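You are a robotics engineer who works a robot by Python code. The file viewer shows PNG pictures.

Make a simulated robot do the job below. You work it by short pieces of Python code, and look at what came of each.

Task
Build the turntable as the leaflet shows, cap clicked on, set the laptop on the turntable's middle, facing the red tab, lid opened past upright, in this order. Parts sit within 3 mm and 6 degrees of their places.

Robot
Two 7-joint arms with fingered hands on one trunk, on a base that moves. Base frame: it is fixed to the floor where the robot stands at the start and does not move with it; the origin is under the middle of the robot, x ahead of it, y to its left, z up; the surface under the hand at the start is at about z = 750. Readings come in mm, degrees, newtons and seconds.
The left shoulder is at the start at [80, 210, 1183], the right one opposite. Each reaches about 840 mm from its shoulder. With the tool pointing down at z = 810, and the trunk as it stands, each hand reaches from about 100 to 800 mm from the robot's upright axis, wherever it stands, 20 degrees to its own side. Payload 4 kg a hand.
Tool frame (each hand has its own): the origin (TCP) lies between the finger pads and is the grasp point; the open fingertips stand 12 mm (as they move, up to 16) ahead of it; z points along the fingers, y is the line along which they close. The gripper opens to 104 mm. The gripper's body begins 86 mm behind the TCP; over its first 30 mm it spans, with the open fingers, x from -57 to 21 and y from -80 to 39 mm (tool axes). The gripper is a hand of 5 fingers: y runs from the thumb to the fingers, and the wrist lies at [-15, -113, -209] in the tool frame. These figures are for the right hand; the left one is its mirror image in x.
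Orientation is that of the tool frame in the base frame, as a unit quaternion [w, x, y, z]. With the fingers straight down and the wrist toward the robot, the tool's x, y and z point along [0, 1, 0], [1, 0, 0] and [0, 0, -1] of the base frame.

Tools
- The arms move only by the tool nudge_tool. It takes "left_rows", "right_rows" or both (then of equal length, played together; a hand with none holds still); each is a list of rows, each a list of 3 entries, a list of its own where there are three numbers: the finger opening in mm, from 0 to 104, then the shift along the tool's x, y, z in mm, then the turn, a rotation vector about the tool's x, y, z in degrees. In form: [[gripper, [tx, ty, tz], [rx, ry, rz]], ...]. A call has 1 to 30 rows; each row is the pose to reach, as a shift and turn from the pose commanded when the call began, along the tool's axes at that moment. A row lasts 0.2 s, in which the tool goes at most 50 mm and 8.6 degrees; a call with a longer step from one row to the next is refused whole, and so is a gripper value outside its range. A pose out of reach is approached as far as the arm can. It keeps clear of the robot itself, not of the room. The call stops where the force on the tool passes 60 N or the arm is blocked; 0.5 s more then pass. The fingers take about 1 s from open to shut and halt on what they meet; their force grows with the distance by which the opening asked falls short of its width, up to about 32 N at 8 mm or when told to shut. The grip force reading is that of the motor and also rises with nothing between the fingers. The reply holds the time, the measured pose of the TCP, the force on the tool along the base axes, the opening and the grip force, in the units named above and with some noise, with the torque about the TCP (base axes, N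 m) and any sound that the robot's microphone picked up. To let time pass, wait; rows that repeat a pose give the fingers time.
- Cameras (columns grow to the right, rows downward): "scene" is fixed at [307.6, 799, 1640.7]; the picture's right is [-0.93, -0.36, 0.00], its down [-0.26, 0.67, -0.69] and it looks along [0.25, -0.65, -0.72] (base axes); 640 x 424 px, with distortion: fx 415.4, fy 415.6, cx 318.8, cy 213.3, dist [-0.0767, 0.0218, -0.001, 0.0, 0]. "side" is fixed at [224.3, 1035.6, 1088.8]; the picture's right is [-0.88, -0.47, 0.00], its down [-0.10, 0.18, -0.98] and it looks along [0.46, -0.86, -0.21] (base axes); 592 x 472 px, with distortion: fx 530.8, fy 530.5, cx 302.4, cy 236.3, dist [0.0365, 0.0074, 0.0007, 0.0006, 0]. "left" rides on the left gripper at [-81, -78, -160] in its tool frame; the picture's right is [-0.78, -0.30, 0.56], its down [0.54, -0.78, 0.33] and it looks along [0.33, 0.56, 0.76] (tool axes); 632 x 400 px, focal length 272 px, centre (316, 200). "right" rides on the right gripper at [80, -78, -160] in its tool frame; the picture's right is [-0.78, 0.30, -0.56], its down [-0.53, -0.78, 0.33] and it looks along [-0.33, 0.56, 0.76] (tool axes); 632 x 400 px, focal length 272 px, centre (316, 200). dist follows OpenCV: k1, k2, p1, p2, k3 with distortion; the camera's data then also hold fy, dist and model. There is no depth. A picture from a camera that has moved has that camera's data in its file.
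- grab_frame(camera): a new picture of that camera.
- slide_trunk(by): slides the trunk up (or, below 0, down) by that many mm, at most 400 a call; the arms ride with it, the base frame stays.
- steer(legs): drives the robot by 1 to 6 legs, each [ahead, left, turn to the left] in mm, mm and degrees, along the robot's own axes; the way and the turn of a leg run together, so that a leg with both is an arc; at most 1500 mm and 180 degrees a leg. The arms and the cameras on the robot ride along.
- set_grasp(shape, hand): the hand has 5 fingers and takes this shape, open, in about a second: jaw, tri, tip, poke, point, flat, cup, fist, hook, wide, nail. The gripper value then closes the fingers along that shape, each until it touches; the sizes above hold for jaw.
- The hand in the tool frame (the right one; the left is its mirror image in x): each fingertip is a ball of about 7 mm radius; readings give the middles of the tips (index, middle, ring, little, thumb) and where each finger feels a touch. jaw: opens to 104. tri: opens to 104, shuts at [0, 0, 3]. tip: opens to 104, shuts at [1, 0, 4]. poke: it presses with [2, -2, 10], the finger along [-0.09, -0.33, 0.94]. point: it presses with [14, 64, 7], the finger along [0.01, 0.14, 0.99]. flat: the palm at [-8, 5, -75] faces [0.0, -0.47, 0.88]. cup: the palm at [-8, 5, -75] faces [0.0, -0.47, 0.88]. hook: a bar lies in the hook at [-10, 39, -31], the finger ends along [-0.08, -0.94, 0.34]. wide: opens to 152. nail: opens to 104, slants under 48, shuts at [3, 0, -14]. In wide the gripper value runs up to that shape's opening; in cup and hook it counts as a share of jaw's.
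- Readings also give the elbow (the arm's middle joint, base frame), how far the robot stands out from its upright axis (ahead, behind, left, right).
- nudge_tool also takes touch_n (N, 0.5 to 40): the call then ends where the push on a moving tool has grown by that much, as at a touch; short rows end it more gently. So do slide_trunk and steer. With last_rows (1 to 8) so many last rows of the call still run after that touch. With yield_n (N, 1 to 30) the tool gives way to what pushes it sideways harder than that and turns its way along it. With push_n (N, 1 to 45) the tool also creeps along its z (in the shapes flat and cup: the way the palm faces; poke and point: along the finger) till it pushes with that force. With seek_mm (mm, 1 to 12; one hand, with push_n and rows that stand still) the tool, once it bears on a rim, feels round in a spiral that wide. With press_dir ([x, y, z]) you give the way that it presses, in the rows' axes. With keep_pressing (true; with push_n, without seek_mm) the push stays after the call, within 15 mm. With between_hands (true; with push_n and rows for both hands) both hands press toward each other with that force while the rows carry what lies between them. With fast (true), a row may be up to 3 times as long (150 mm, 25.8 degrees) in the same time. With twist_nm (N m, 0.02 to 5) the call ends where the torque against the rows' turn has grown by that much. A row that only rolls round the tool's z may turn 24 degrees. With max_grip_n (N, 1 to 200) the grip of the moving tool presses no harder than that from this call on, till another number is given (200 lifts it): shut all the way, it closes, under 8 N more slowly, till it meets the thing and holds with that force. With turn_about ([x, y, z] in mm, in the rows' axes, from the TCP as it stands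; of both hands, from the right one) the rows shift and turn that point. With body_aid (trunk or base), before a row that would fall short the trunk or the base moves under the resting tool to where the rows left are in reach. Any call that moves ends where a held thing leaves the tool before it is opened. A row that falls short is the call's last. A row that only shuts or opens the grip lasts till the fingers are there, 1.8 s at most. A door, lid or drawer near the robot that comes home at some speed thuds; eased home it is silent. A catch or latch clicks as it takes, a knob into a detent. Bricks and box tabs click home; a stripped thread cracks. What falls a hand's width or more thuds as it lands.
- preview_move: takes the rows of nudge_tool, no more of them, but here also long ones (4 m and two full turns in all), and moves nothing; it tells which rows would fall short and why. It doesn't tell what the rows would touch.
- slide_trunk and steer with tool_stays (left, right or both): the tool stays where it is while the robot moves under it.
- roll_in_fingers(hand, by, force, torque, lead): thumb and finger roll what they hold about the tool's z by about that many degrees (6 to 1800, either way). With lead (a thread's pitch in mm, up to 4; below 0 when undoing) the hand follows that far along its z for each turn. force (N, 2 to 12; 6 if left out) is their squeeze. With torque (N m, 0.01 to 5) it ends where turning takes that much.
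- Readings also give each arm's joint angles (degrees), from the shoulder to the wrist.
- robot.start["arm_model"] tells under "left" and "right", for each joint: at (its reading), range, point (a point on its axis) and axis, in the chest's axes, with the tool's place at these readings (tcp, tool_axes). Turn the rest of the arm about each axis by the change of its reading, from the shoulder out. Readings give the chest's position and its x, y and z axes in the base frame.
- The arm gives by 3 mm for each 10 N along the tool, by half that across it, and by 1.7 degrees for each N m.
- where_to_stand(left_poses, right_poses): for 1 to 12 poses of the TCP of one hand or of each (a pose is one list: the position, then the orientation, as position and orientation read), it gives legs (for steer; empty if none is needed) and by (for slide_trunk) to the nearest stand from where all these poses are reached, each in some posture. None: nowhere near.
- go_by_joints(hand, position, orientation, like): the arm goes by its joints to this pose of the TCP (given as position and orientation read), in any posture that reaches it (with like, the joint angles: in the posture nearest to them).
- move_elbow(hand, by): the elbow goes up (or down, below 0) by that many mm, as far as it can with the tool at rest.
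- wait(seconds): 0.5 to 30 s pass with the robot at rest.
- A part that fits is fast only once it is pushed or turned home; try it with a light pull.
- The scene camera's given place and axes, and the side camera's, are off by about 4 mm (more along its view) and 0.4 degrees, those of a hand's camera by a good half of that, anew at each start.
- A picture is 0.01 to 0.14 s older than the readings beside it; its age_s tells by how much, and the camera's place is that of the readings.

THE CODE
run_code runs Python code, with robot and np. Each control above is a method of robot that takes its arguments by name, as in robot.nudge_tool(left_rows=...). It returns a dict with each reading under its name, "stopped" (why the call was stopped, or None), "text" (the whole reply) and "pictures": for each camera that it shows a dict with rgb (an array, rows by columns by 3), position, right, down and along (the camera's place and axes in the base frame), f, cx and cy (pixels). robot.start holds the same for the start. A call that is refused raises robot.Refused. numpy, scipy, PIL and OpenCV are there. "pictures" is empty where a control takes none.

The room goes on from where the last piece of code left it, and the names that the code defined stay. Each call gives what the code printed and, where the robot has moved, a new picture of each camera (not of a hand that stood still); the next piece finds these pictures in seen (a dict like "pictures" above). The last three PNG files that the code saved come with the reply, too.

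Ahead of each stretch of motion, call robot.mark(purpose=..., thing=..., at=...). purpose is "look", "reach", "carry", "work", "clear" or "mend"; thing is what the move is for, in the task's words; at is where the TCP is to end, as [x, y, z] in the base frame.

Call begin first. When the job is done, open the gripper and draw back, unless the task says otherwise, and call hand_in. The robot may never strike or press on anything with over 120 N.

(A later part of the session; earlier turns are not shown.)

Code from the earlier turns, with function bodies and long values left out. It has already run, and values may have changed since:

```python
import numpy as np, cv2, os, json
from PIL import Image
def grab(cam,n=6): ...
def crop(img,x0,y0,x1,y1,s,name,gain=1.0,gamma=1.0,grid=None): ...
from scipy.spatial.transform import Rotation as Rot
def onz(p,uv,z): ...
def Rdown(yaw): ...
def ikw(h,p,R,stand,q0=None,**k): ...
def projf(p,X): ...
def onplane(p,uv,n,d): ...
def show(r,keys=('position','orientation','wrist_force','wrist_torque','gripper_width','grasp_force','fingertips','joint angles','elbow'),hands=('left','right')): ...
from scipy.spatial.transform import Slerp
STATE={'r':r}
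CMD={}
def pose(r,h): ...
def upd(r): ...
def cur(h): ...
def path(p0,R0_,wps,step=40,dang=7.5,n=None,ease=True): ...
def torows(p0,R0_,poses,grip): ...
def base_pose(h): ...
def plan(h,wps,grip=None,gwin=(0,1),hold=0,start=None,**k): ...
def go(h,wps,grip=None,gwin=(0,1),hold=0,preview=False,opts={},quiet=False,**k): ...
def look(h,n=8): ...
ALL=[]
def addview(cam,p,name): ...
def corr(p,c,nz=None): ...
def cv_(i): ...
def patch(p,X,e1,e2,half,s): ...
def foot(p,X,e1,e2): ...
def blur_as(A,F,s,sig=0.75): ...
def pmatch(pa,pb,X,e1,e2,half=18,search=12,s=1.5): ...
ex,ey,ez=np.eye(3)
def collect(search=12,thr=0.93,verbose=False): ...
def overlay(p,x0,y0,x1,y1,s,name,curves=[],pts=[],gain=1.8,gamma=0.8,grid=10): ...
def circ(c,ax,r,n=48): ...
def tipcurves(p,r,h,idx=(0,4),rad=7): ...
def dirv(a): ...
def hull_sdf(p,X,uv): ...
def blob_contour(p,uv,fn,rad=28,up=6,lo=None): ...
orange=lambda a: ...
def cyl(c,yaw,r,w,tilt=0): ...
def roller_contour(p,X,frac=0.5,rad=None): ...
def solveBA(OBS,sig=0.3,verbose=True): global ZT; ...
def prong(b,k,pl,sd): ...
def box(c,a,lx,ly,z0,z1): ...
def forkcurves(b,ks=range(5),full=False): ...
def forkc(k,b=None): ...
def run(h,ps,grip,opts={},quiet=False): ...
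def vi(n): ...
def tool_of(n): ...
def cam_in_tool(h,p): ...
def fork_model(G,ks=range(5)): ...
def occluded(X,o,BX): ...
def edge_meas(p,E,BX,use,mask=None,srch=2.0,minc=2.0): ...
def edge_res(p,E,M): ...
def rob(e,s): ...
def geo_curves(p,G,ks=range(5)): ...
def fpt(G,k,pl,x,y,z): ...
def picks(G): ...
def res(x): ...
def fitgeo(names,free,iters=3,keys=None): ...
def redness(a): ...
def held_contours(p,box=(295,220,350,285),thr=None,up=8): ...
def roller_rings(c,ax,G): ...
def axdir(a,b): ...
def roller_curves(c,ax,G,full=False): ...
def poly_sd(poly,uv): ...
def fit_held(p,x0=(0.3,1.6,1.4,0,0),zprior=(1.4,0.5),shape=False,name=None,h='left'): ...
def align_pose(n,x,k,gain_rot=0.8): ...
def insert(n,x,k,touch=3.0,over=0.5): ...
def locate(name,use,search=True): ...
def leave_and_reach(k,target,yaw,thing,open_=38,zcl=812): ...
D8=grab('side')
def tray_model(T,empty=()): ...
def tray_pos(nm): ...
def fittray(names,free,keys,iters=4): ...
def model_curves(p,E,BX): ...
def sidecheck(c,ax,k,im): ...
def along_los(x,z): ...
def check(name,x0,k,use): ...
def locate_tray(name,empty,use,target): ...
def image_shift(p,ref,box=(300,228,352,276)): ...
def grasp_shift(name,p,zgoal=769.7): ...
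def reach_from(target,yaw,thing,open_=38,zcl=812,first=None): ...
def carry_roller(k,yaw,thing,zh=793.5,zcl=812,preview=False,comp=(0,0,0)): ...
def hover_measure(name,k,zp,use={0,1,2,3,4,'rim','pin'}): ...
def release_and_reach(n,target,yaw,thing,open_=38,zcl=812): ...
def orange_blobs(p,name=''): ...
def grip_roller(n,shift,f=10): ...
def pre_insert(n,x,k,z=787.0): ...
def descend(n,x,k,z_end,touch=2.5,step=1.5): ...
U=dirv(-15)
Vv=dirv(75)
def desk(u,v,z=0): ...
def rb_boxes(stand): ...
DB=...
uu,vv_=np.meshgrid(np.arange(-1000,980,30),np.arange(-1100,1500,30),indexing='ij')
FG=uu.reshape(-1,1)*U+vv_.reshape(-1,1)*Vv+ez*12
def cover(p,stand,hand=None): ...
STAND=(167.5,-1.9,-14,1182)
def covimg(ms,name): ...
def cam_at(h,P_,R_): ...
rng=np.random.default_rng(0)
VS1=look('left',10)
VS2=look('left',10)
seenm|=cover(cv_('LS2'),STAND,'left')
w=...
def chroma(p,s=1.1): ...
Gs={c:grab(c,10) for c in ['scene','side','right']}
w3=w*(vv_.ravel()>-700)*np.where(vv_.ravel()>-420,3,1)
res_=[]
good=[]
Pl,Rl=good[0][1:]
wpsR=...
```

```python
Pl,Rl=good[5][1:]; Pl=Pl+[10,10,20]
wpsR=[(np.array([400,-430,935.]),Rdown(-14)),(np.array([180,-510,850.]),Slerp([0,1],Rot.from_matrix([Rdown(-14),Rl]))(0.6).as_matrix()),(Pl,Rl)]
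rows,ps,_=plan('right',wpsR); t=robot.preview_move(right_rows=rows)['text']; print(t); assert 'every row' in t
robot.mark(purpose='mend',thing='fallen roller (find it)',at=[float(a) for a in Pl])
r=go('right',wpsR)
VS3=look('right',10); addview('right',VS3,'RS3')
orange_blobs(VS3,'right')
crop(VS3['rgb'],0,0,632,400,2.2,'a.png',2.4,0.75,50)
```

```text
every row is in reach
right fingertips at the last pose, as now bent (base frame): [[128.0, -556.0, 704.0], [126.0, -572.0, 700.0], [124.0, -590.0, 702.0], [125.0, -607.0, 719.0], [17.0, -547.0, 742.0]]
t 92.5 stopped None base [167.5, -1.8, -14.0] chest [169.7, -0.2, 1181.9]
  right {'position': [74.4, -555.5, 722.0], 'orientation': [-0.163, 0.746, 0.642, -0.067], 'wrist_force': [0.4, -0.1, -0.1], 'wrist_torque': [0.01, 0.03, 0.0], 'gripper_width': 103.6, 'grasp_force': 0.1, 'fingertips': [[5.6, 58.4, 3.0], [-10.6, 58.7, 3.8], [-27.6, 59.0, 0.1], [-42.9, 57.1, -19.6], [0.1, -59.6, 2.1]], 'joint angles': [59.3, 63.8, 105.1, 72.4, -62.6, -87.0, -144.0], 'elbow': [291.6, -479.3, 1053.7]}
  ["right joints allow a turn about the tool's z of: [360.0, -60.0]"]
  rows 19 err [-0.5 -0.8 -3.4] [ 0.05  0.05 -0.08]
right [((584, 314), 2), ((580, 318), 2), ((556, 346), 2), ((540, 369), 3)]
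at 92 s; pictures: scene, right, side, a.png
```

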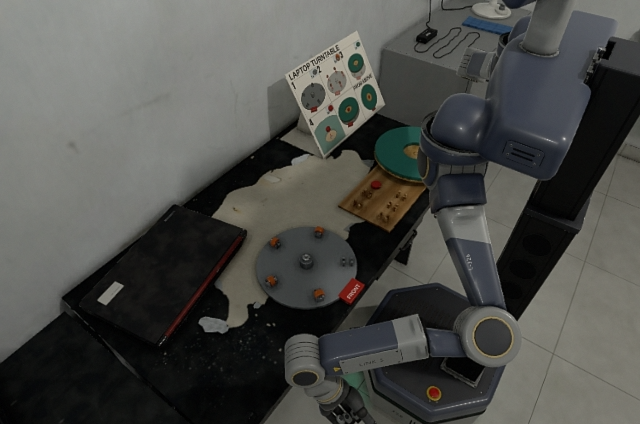

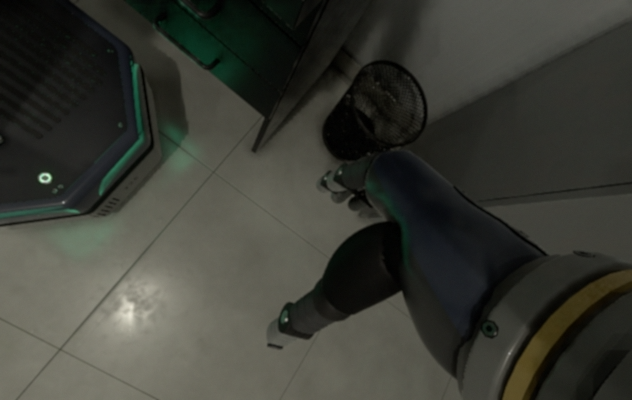

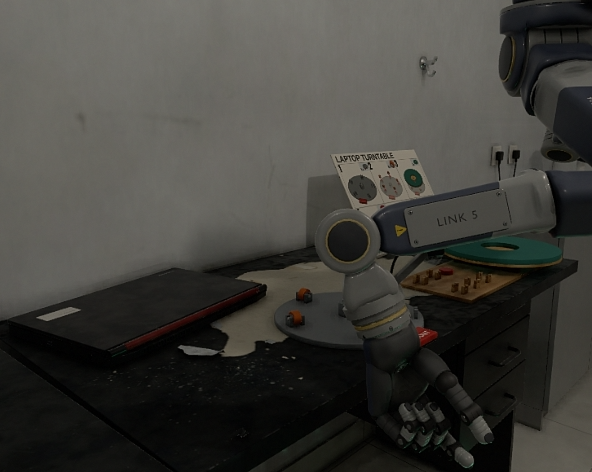

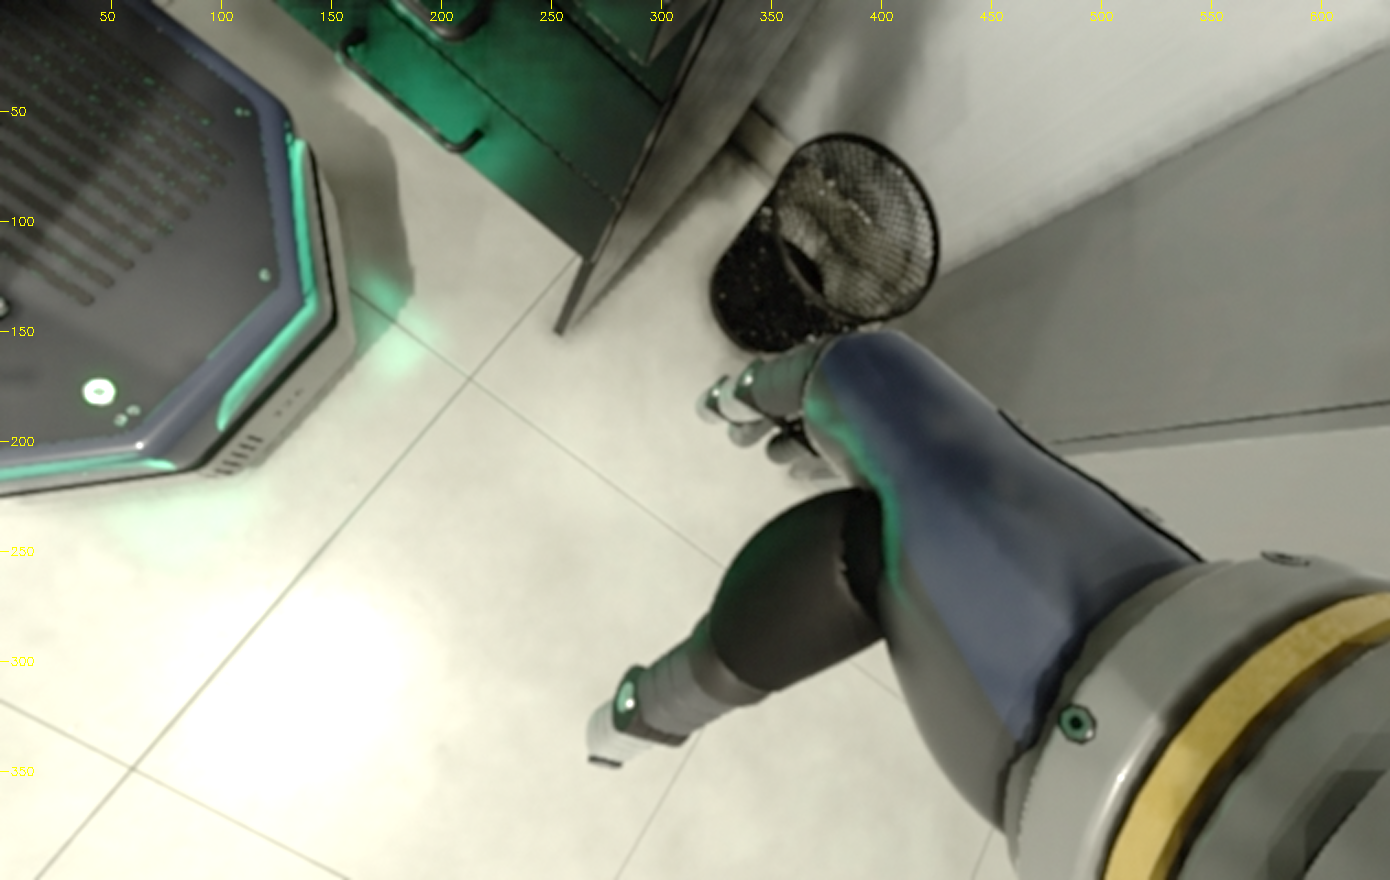

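```python
UV=np.array([U,Vv]).T
v=cv_('RS3'); print('panel foot',onz(v,[(254,150),(333,66)],0)@UV,'cab bottom',onz(v,[(265,116),(125,0)],410)@UV,'bin',onz(v,[(350,130)],0)@UV)
print('cab via side',onplane(cv_('D0'),[(458,459),(512,408),(462,338)],U,375)@np.array([U,Vv,ez]).T)
DB[1]=(np.zeros(3),U,Vv,np.array([375,-390,410]),np.array([900,40,715])); DB[2]=(np.zeros(3),U,Vv,np.array([465,-400,0]),np.array([930,-380,715]))
Gs={c:grab(c,10) for c in ['scene','side']}
seenm=cover(cv_('S0'),STAND)|cover(cv_('D0'),STAND)
for n in ['L17','L18','LS1','LS2']: seenm|=cover(cv_(n),STAND,'left')
seenm|=cover(cv_('RS3'),STAND,'right')
covimg([(seenm,(120,120,120))],'a.png')
def floorview(p,name,gain=2.2):
    s=0.45; us=np.arange(1000,-1000,-1/s); vs=np.arange(1500,-1100,-1/s); A,Bq=np.meshgrid(us,vs,indexing='ij')
    X=A.reshape(-1,1)*U+Bq.reshape(-1,1)*Vv; uv=projf(p,X); uv[(X-p['position'])@p['along']<50]=-99
    im=cv2.remap(p['rgb'].astype(np.float32),uv[:,0].reshape(A.shape).astype(np.float32),uv[:,1].reshape(A.shape).astype(np.float32),cv2.INTER_LINEAR)
    im=np.clip(255*(np.clip(im*gain,0,255)/255)**0.75,0,255).astype(np.uint8); return im
Image.fromarray(floorview(cv_('LS1'),'')).save('b.png')
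crop(D8['rgb'],300,380,592,472,4.8,'c.png',3.5,0.7,20)
```

```text
panel foot [[ 476.01 -385.13]
 [ 948.34 -411.32]] cab bottom [[ 413.1  -393.95]
 [ 412.44 -100.28]] bin [[ 783.48 -613.65]]
cab via side [[ 375.    148.61  437.57]
 [ 375.   -116.74  438.8 ]
 [ 375.    161.93  696.05]]
at 92 s; pictures: a.png, b.png, c.png
```

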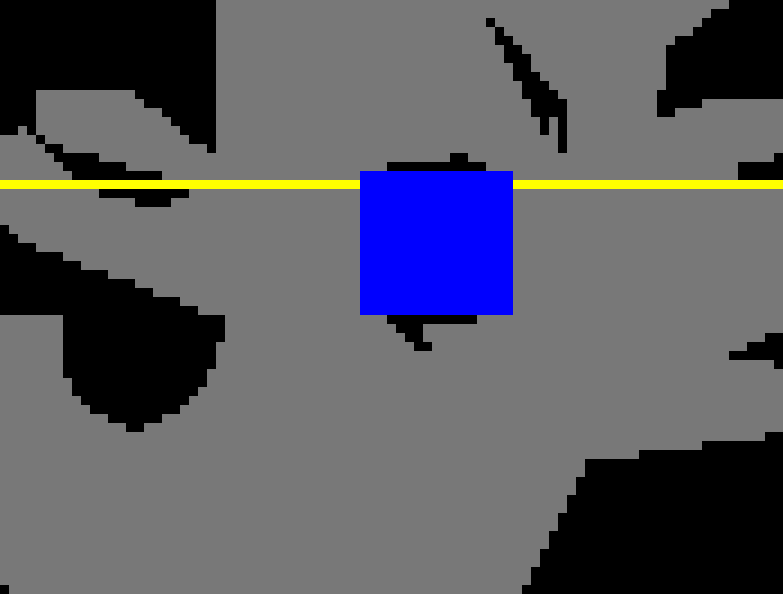

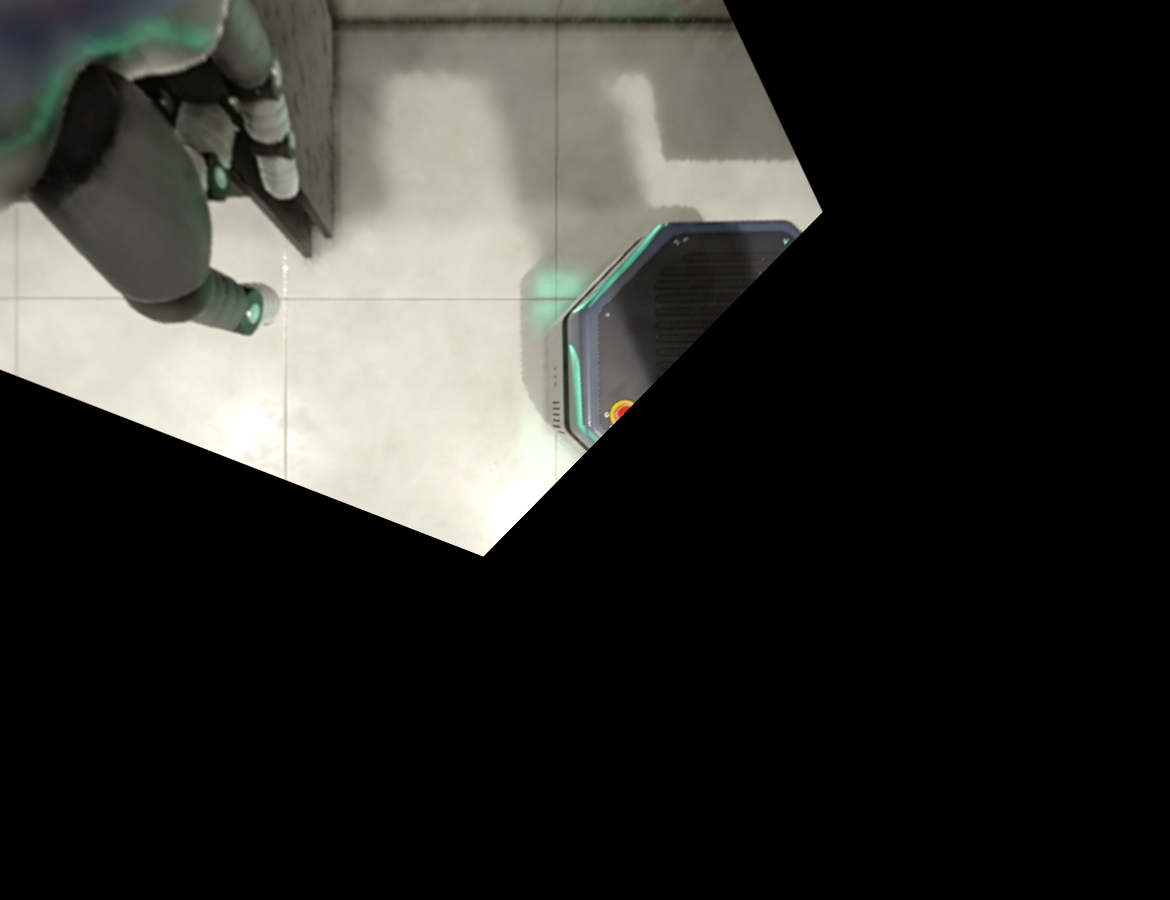

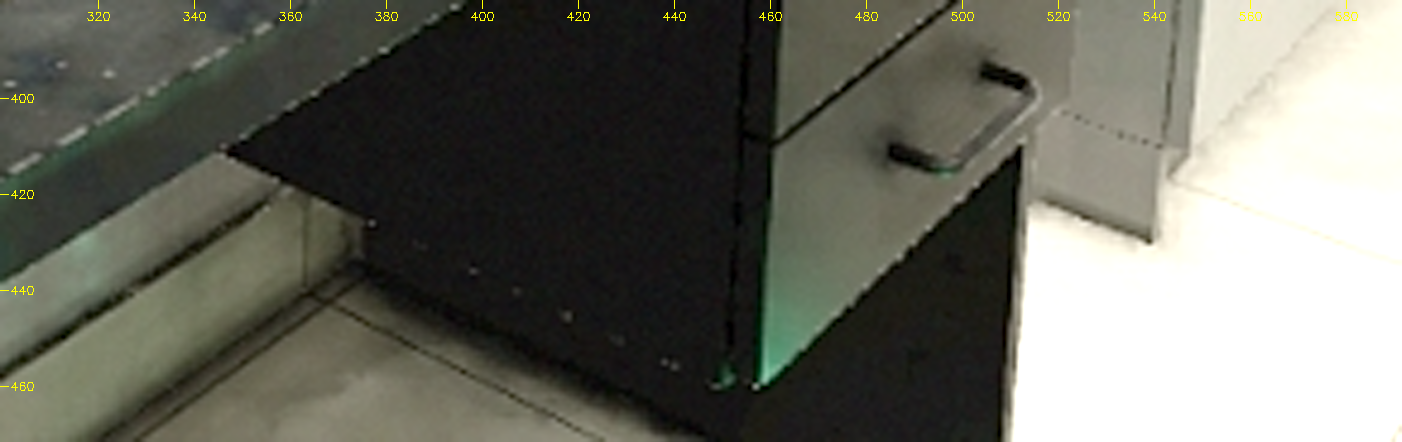

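```python
DB[1]=(np.zeros(3),U,Vv,np.array([470,-385,305]),np.array([950,-60,715]))
robot.mark(purpose='mend',thing='fallen roller (find it)',at=[-85,627,780])
r=upd(robot.steer(legs=[[-400,0,0]])); CMD.clear(); show(r)
VS4=look('right',10); addview('right',VS4,'RS4'); VS5=look('left',10); addview('left',VS5,'LS5'); Gs={c:grab(c,10) for c in ['scene','side']}
for n,p in [('right',VS4),('left',VS5),('scene',Gs['scene'])]: orange_blobs(p,n)
crop(VS4['rgb'],0,0,632,400,2.2,'a.png',2.2,0.75,50)
crop(VS5['rgb'],0,0,632,400,2.2,'b.png',1.8,0.75,50)
crop(Gs['scene']['rgb'],240,140,640,424,3.2,'c.png',1.7,0.8,20)
```

```text
t 95.4 stopped None base [-223.3, 91.8, -13.1] chest [-226.5, 94.1, 1181.7]
  left {'position': [-98.5, 627.1, 778.7], 'orientation': [-0.365, 0.768, 0.394, -0.348], 'wrist_force': [-0.1, 0.7, -0.2], 'wrist_torque': [0.02, -0.03, -0.01], 'gripper_width': 39.2, 'grasp_force': 0.0, 'fingertips': [[-0.8, 27.4, 4.2], [8.7, -4.1, -47.1], [24.0, -6.6, -55.7], [36.0, -8.0, -61.3], [-0.9, -27.1, 3.2]], 'joint angles': [-51.5, -58.1, 81.1, 81.0, 48.3, -101.8, -58.6], 'elbow': [-228.5, 502.3, 1030.0]}
  right {'position': [-311.8, -460.3, 722.7], 'orientation': [-0.163, 0.741, 0.648, -0.069], 'wrist_force': [-0.3, -0.5, 0.6], 'wrist_torque': [0.01, -0.01, 0.05], 'gripper_width': 103.6, 'grasp_force': 0.1, 'fingertips': [[5.6, 58.4, 3.0], [-10.6, 58.7, 3.8], [-27.6, 59.0, 0.1], [-42.9, 57.1, -19.6], [0.1, -59.6, 2.1]], 'joint angles': [59.3, 63.8, 105.1, 72.5, -62.6, -87.0, -144.1], 'elbow': [-97.0, -379.6, 1053.5]}
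right [((552, 350), 2), ((550, 354), 2)]
left [((401, 25), 66), ((49, 367), 60)]
scene [((337, 56), 3), ((369, 96), 2), ((331, 107), 3), ((313, 109), 5), ((348, 109), 5), ((350, 124), 4), ((328, 129), 11), ((379, 168), 9), ((387, 175), 35), ((409, 183), 95), ((376, 184), 104), ((365, 195), 23), ((370, 193), 2), ((397, 196), 7), ((403, 198), 14), ((355, 204), 12), ((390, 202), 2), ((388, 206), 8), ((393, 209), 9), ((388, 216), 4), ((376, 226), 26), ((384, 220), 4), ((319, 230), 36), ((274, 242), 44), ((236, 246), 6), ((232, 252), 2), ((227, 258), 9), ((215, 274), 4), ((271, 280), 51), ((352, 291), 251), ((208, 283), 10), ((318, 293), 56), ((195, 300), 3), ((183, 317), 3), ((176, 326), 2), ((174, 328), 2), ((172, 332), 4)]
at 95 s; pictures: scene, right, left, side, a.png, b.png, c.png
```

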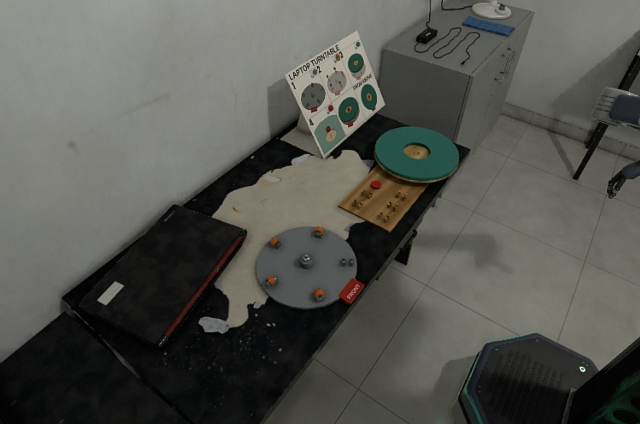

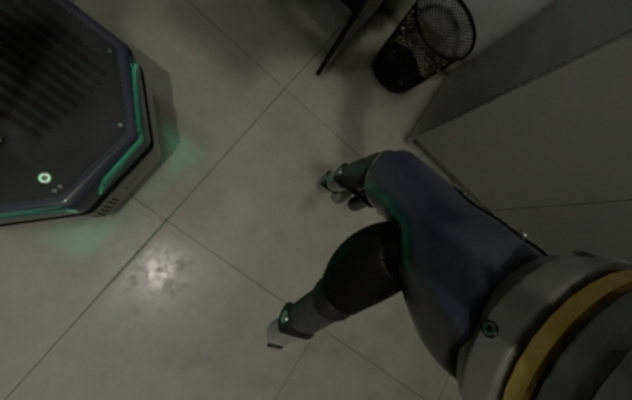

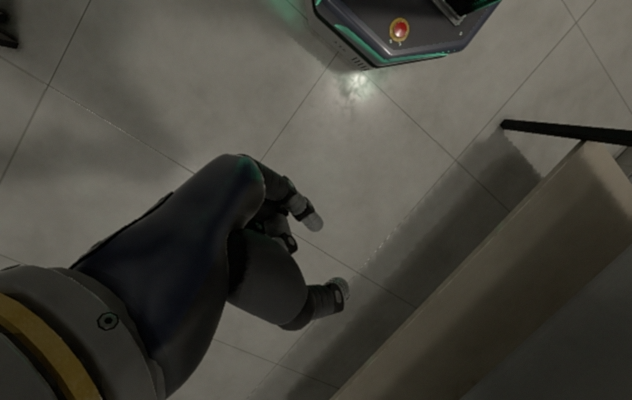

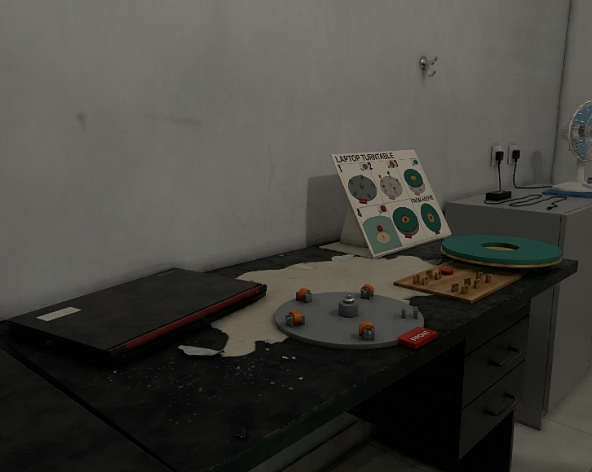

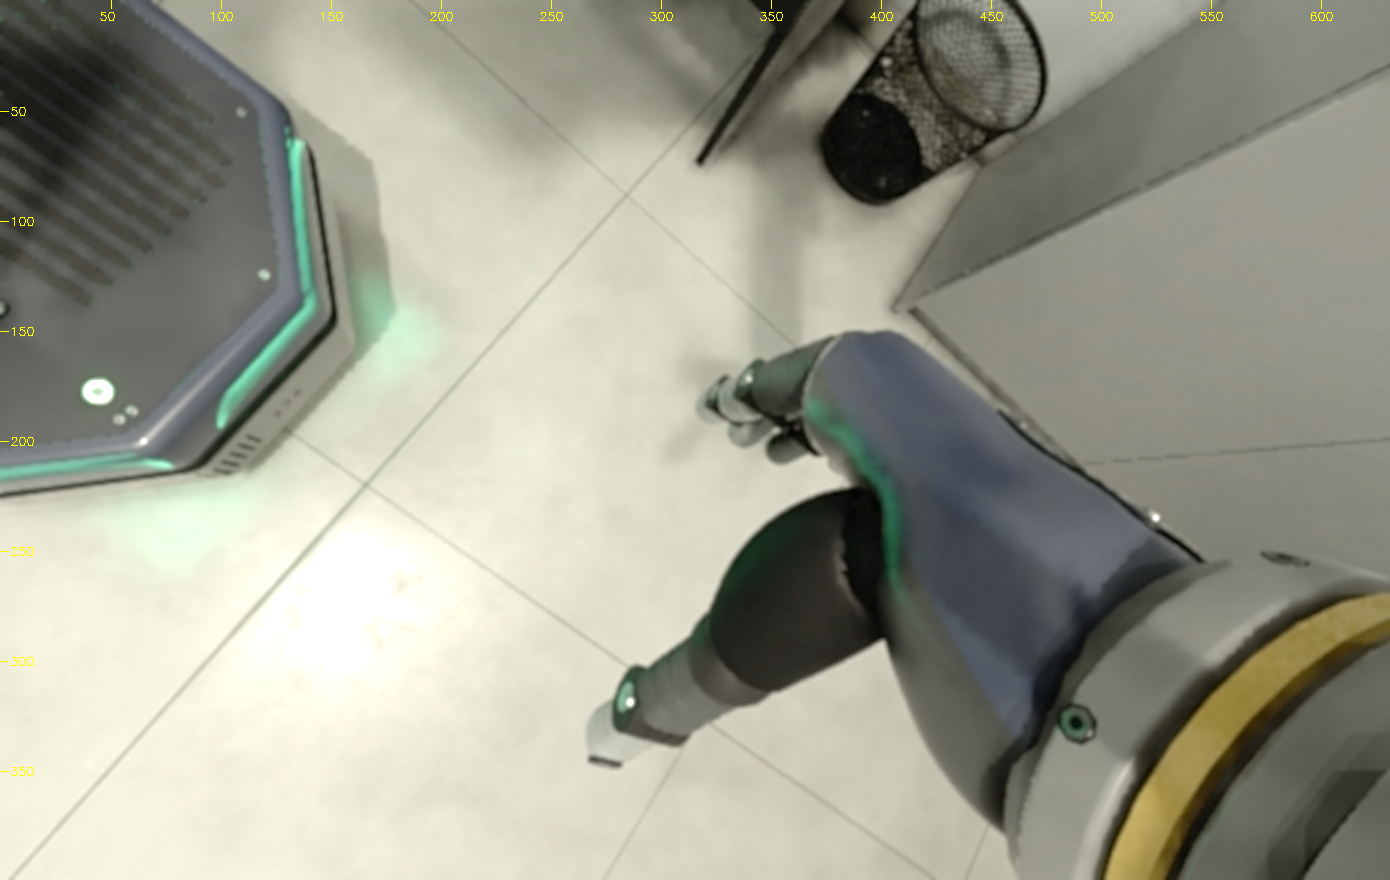

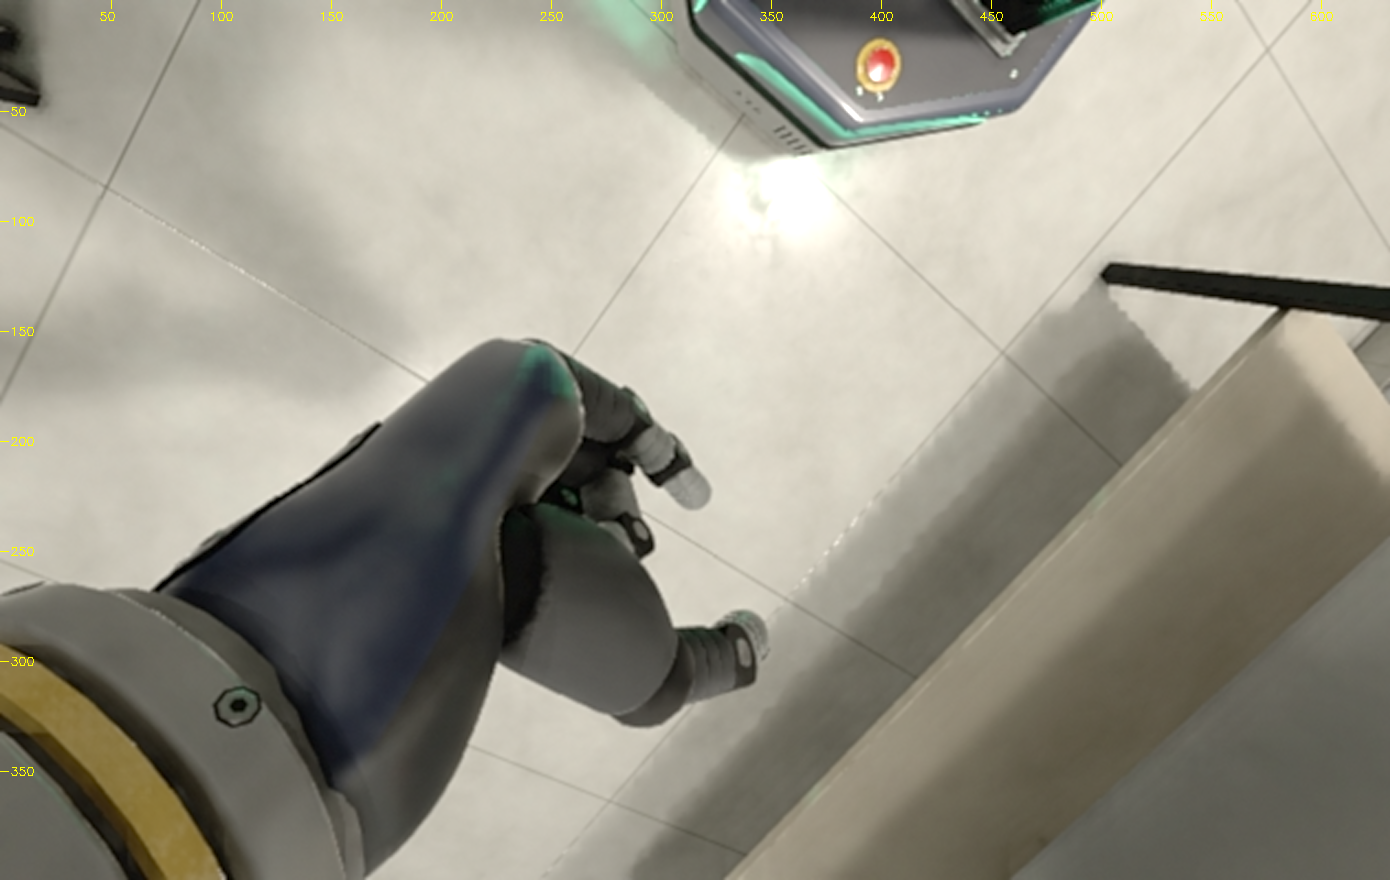

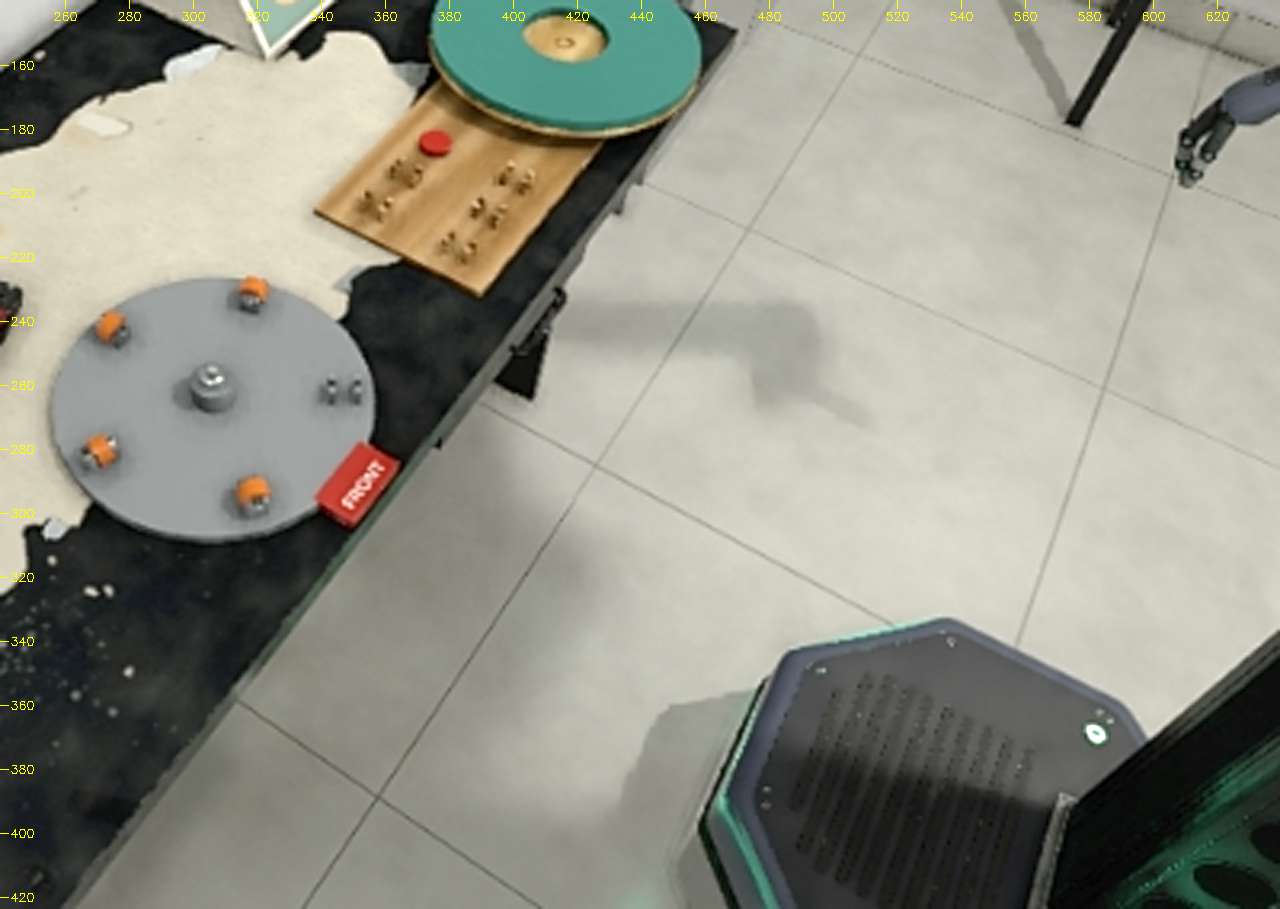

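```python
STAND0=STAND; rr=STATE['r']; STAND=(*rr['robot x, y, heading'],1182)
uu,vv_=np.meshgrid(np.arange(-1500,960,40),np.arange(-1800,3000,40),indexing='ij'); FG=uu.reshape(-1,1)*U+vv_.reshape(-1,1)*Vv+ez*12
DB=DB[:4]+[(np.zeros(3),U,Vv,np.array([-1900,60,300]),np.array([-900,2100,520])),(np.zeros(3),U,Vv,np.array([530,-1700,0]),np.array([960,-825,750])),(np.zeros(3),U,Vv,np.array([430,810,300]),np.array([950,1250,720]))]
def covimg(ms,name):
    im=np.zeros(uu.shape+(3,),np.uint8)
    for m,c in ms: im[m.reshape(uu.shape)]=c
    im[(np.abs(uu-350)<20)]=(255,255,0); su,sv=np.array(STAND[:2])@UV[:2]; im[(np.abs(uu-su)<245)&(np.abs(vv_-sv)<245)]=(0,0,255)
    im[(vv_%1000==200)&(uu%80==20)]=(255,0,0)
    Image.fromarray(cv2.resize(im[::-1,::-1],None,fx=10,fy=10,interpolation=cv2.INTER_NEAREST)).save(name)
seenm=cover(cv_('S0'),STAND)|cover(cv_('D0'),STAND)
for n in ['L17','L18','LS1','LS2']: seenm|=cover(cv_(n),STAND0,'left')
seenm|=cover(cv_('RS3'),STAND0,'right')|cover(cv_('RS4'),STAND,'right')|cover(cv_('LS5'),STAND,'left')
w=np.exp(-0.5*(np.linalg.norm(FG[:,:2]-[400,200],axis=1)/1500)**2)*~seenm*(vv_.ravel()>-450)*(uu.ravel()>-900)
p0,R0_=base_pose('left'); res_=[]
for i in range(3000):
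    P_=p0+rng.normal(0,1,3)*[90,70,70]; R_=Rot.from_rotvec(rng.normal(0,50,3),degrees=True).as_matrix()@R0_
    res_.append(((cover(cam_at('left',P_,R_),STAND,'left')*w).sum(),P_,R_))
res_.sort(key=lambda a:-a[0]); print(w.sum()); good=[]
for sc,P_,R_ in res_[:250]:
    q,e,mg,pts=ikw('left',P_,R_,STAND,STATE['r']['left_joint angles'],iters=50)
    if e<1 and mg.min()>8: good.append((sc,P_,R_)); print(round(sc),P_.round(),Rot.from_matrix(R_@R0_.T).as_rotvec(degrees=True).round(),R_[:,2],R_[:,1],q.round(),pts[3].round())
    if len(good)>=10: break
covimg([(seenm,(120,120,120)),(cover(cam_at('left',*good[0][1:]),STAND,'left')&~seenm,(0,200,0))],'a.png')
crop(Gs['scene']['rgb'],360,0,640,200,4.5,'b.png',1.9,0.8,20)
```

```text
953.1181055594757
747 [-191.  682.  606.] [ 47. -70. -31.] [ 0.22  0.92 -0.33] [ 0.93 -0.3  -0.23] [-25. -46.  26.  23.  40.  66. -59.] [-286.  412.  987.]
723 [-235.  656.  776.] [ 47. -23. -83.] [0.45 0.89 0.06] [ 0.33 -0.1  -0.94] [ 32. -43.  74.  77. -70.  51. -69.] [-291.  194.  966.]
655 [-266.  630.  788.] [ 18. -81. 110.] [ 0.49  0.07 -0.87] [0.22 0.95 0.2 ] [ 20. -41. 101.  74.  94. -67. -46.] [-290.  236.  952.]
646 [-215.  731.  741.] [ 57. -74. -37.] [ 0.27  0.95 -0.13] [ 0.94 -0.29 -0.19] [ -9. -56.  55.  42.   7.  65. -50.] [-343.  362. 1025.]
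639 [-237.  630.  769.] [ 53. -24. -53.] [0.01 1.   0.01] [ 0.54  0.   -0.84] [ 44. -49.  51.  92. -63.  21. -49.] [-294.  146.  994.]
634 [-258.  604.  726.] [ 17. -98.  22.] [ 0.47  0.45 -0.76] [ 0.86 -0.03  0.51] [   1.  -44.  105.   37.  116.  -96. -147.] [-304.  302.  962.]
628 [-190.  717.  716.] [ 61. -38. -47.] [0.03 1.   0.04] [ 0.75  0.   -0.66] [ 17. -36.  66.  66. -35.  29. -66.] [-283.  247.  945.]
615 [-217.  651.  806.] [ 50.  -9. -90.] [0.48 0.86 0.18] [ 0.19  0.09 -0.98] [ 44. -36.  71.  85. -78.  50. -79.] [-246.  170.  942.]
603 [-128.  655.  718.] [ 49. -75. -35.] [ 0.31  0.91 -0.26] [ 0.91 -0.36 -0.18] [  4. -55.  48.  67.  -7.  47. -47.] [-352.  303. 1019.]
593 [-73. 671. 892.] [  33.   14. -140.] [ 0.94  0.34 -0.07] [-0.22  0.41 -0.89] [ 16. -43.  83. 102. -98.  55. -86.] [-306.  249.  964.]
at 95 s; pictures: a.png, b.png
```

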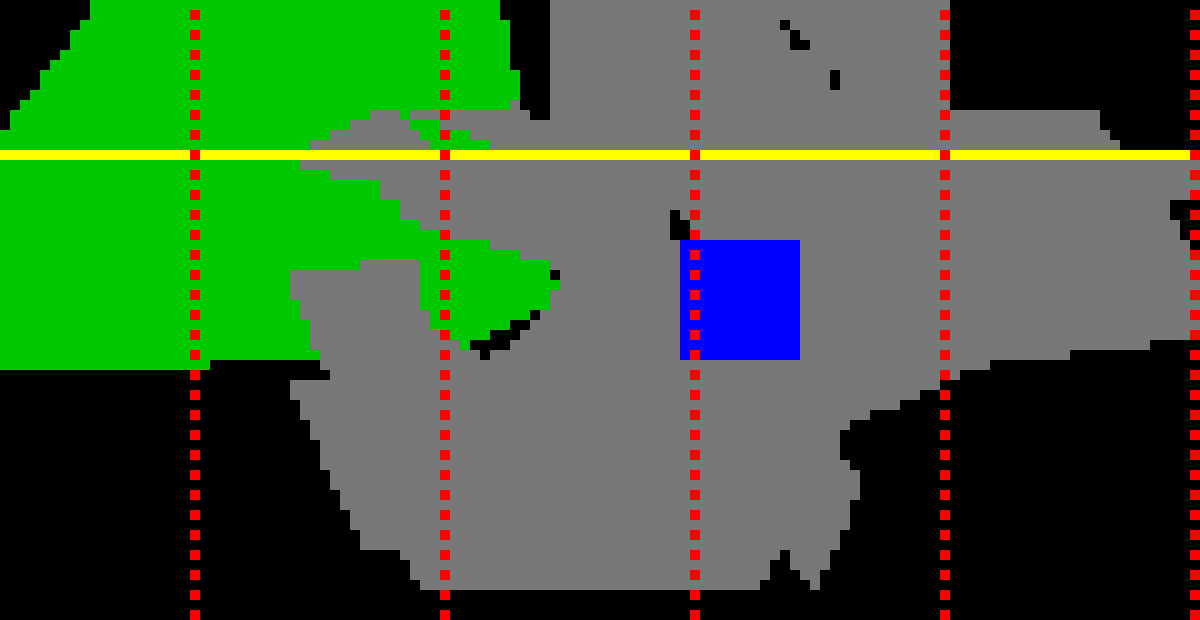

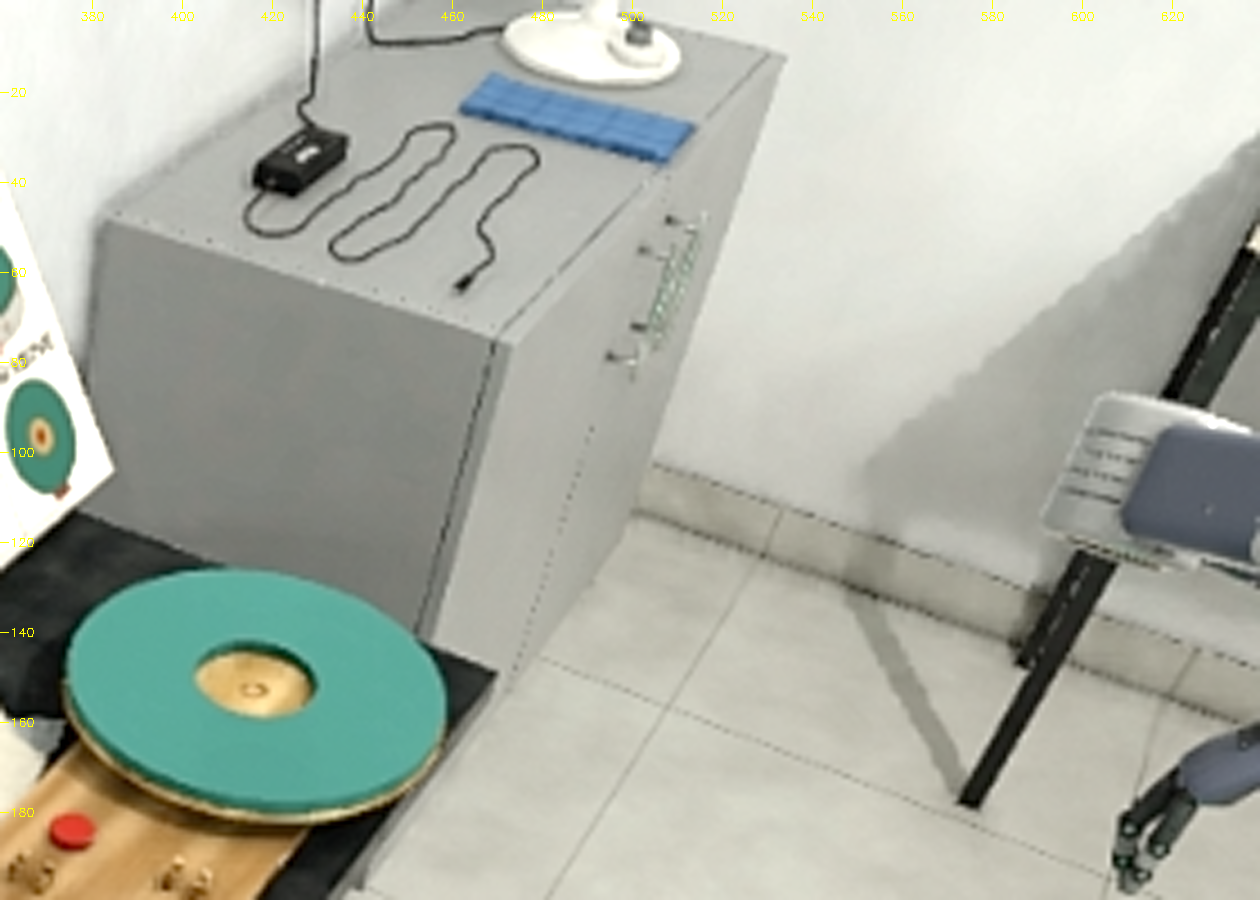

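```python
res_=[]
for i in range(2500):
    P_=np.array([-50,600,830])+rng.normal(0,1,3)*[90,70,70]; yaw=rng.uniform(-30,110); R_=Rot.from_rotvec(np.r_[rng.normal(0,30,2),0],degrees=True).as_matrix()@Rdown(yaw)
    res_.append(((cover(cam_at('left',P_,R_),STAND,'left')*w).sum(),P_,R_,yaw))
res_.sort(key=lambda a:-a[0]); good=[]
for sc,P_,R_,yaw in res_[:120]:
    q,e,mg,pts=ikw('left',P_,R_,STAND,STATE['r']['left_joint angles'],iters=50)
    if e<1 and mg.min()>8:
        rows,ps,_=plan('left',[(P_,R_)]); t=robot.preview_move(left_rows=rows)['text'].split('\n')[0]
        good.append((sc,P_,R_)); print(round(sc),P_.round(),round(yaw),R_[:,2],q.round(),pts[3].round(),len(rows),t[:60])
    if len(good)>=8: break
covimg([(seenm,(120,120,120)),(cover(cam_at('left',*good[0][1:]),STAND,'left')&~seenm,(0,200,0))],'a.png')
```

```text
680 [-141.  779.  818.] 102 [ 0.68  0.07 -0.73] [-12. -45. 105.  72.  78. -46.  14.] [-298.  350.  967.] 25 every row is in reach
659 [  50.  621. 1016.] 75 [ 0.11  0.26 -0.96] [-44. -50. 112. 133.  21. -98.  47.] [-239.  457.  982.] 20 every row is in reach
651 [ 20. 540. 692.] 36 [-0.16  0.69 -0.7 ] [ 90. -35.  -7.  95. -29.   6. -23.] [-146.   96.  948.] 16 left hand would fall short: row 12 (row 12: the arm would me
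649 [-224.  643.  833.] 96 [ 0.68 -0.02 -0.73] [ 18. -42. 101.  84.  85. -68.  -5.] [-296.  242.  956.] 24 every row is in reach
638 [167. 646. 883.] 89 [ 0.16  0.19 -0.97] [-66. -38. 103. 106.  -5. -88.  73.] [-154.  452.  942.] 22 every row is in reach
632 [-95. 714. 948.] 103 [ 0.68  0.3  -0.67] [  8. -35. 100. 110.  55. -51.  37.] [-273.  276.  935.] 26 every row is in reach
630 [-40. 759. 854.] 71 [ 0.7  -0.35 -0.63] [-32. -53. 112.  57. 102. -67. -10.] [-280.  432.  995.] 22 every row is in reach
619 [-117.  641.  998.] 80 [ 0.48  0.16 -0.86] [ 11. -46. 110. 120.  72. -69.  13.] [-310.  267.  967.] 22 every row is in reach
at 95 s; pictures: scene, side, a.png
```

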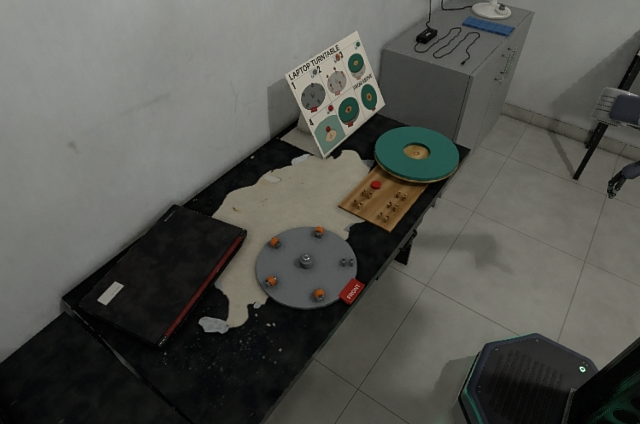

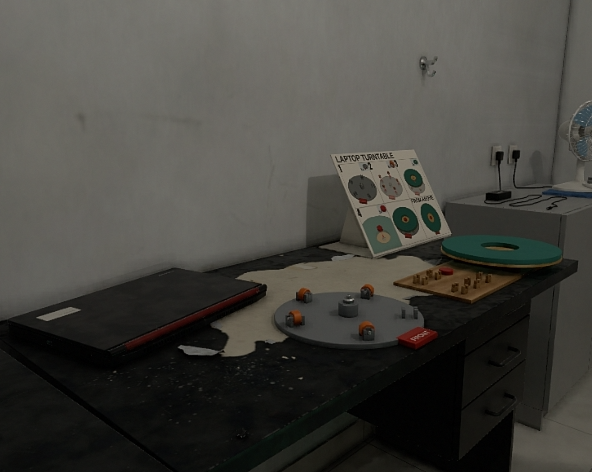

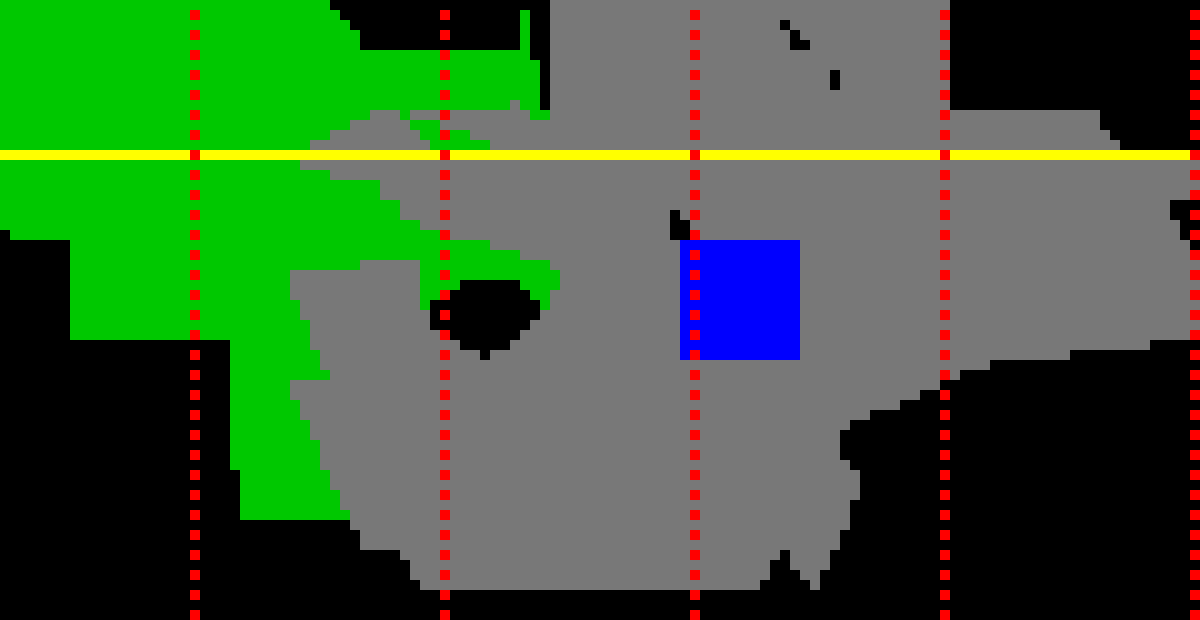

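```python
Pl,Rl=good[4][1:]; Pl=Pl+[-40,0,10]
p0,R0_=base_pose('left'); mid=(p0+(Pl-p0)*0.55,Slerp([0,1],Rot.from_matrix([R0_,Rl]))(0.55).as_matrix())
print([round((cover(cam_at('left',*m),STAND,'left')*w).sum()) for m in (mid,(Pl,Rl))])
robot.mark(purpose='mend',thing='fallen roller (find it)',at=[float(a) for a in Pl])
r=go('left',[mid]); VS6=look('left',10); addview('left',VS6,'LS6'); orange_blobs(VS6,'mid')
crop(VS6['rgb'],0,0,632,400,2.2,'a.png',2.0,0.75,50)
```

```text
[329, 630]
t 98.8 stopped None base [-223.4, 91.9, -13.1] chest [-224.6, 94.6, 1182.1]
  left {'position': [28.9, 637.1, 842.2], 'orientation': [-0.15, 0.434, 0.879, -0.131], 'wrist_force': [-0.2, 1.0, -0.2], 'wrist_torque': [0.05, -0.02, -0.03], 'gripper_width': 39.2, 'grasp_force': 0.0, 'fingertips': [[-0.8, 27.4, 4.2], [8.7, -4.1, -47.1], [24.0, -6.6, -55.7], [36.0, -8.0, -61.3], [-0.9, -27.1, 3.2]], 'joint angles': [-46.2, -47.7, 104.8, 99.1, 39.5, -91.4, -0.6], 'elbow': [-229.6, 459.5, 978.2]}
  ["left joints allow a turn about the tool's z of: [100.0, -80.0]"]
  rows 12 err [ 3.2 -0.5  0.8] [-0.29  0.04  0.07]
mid [((627, 353), 15), ((626, 367), 18)]
at 99 s; pictures: scene, left, side, a.png
```

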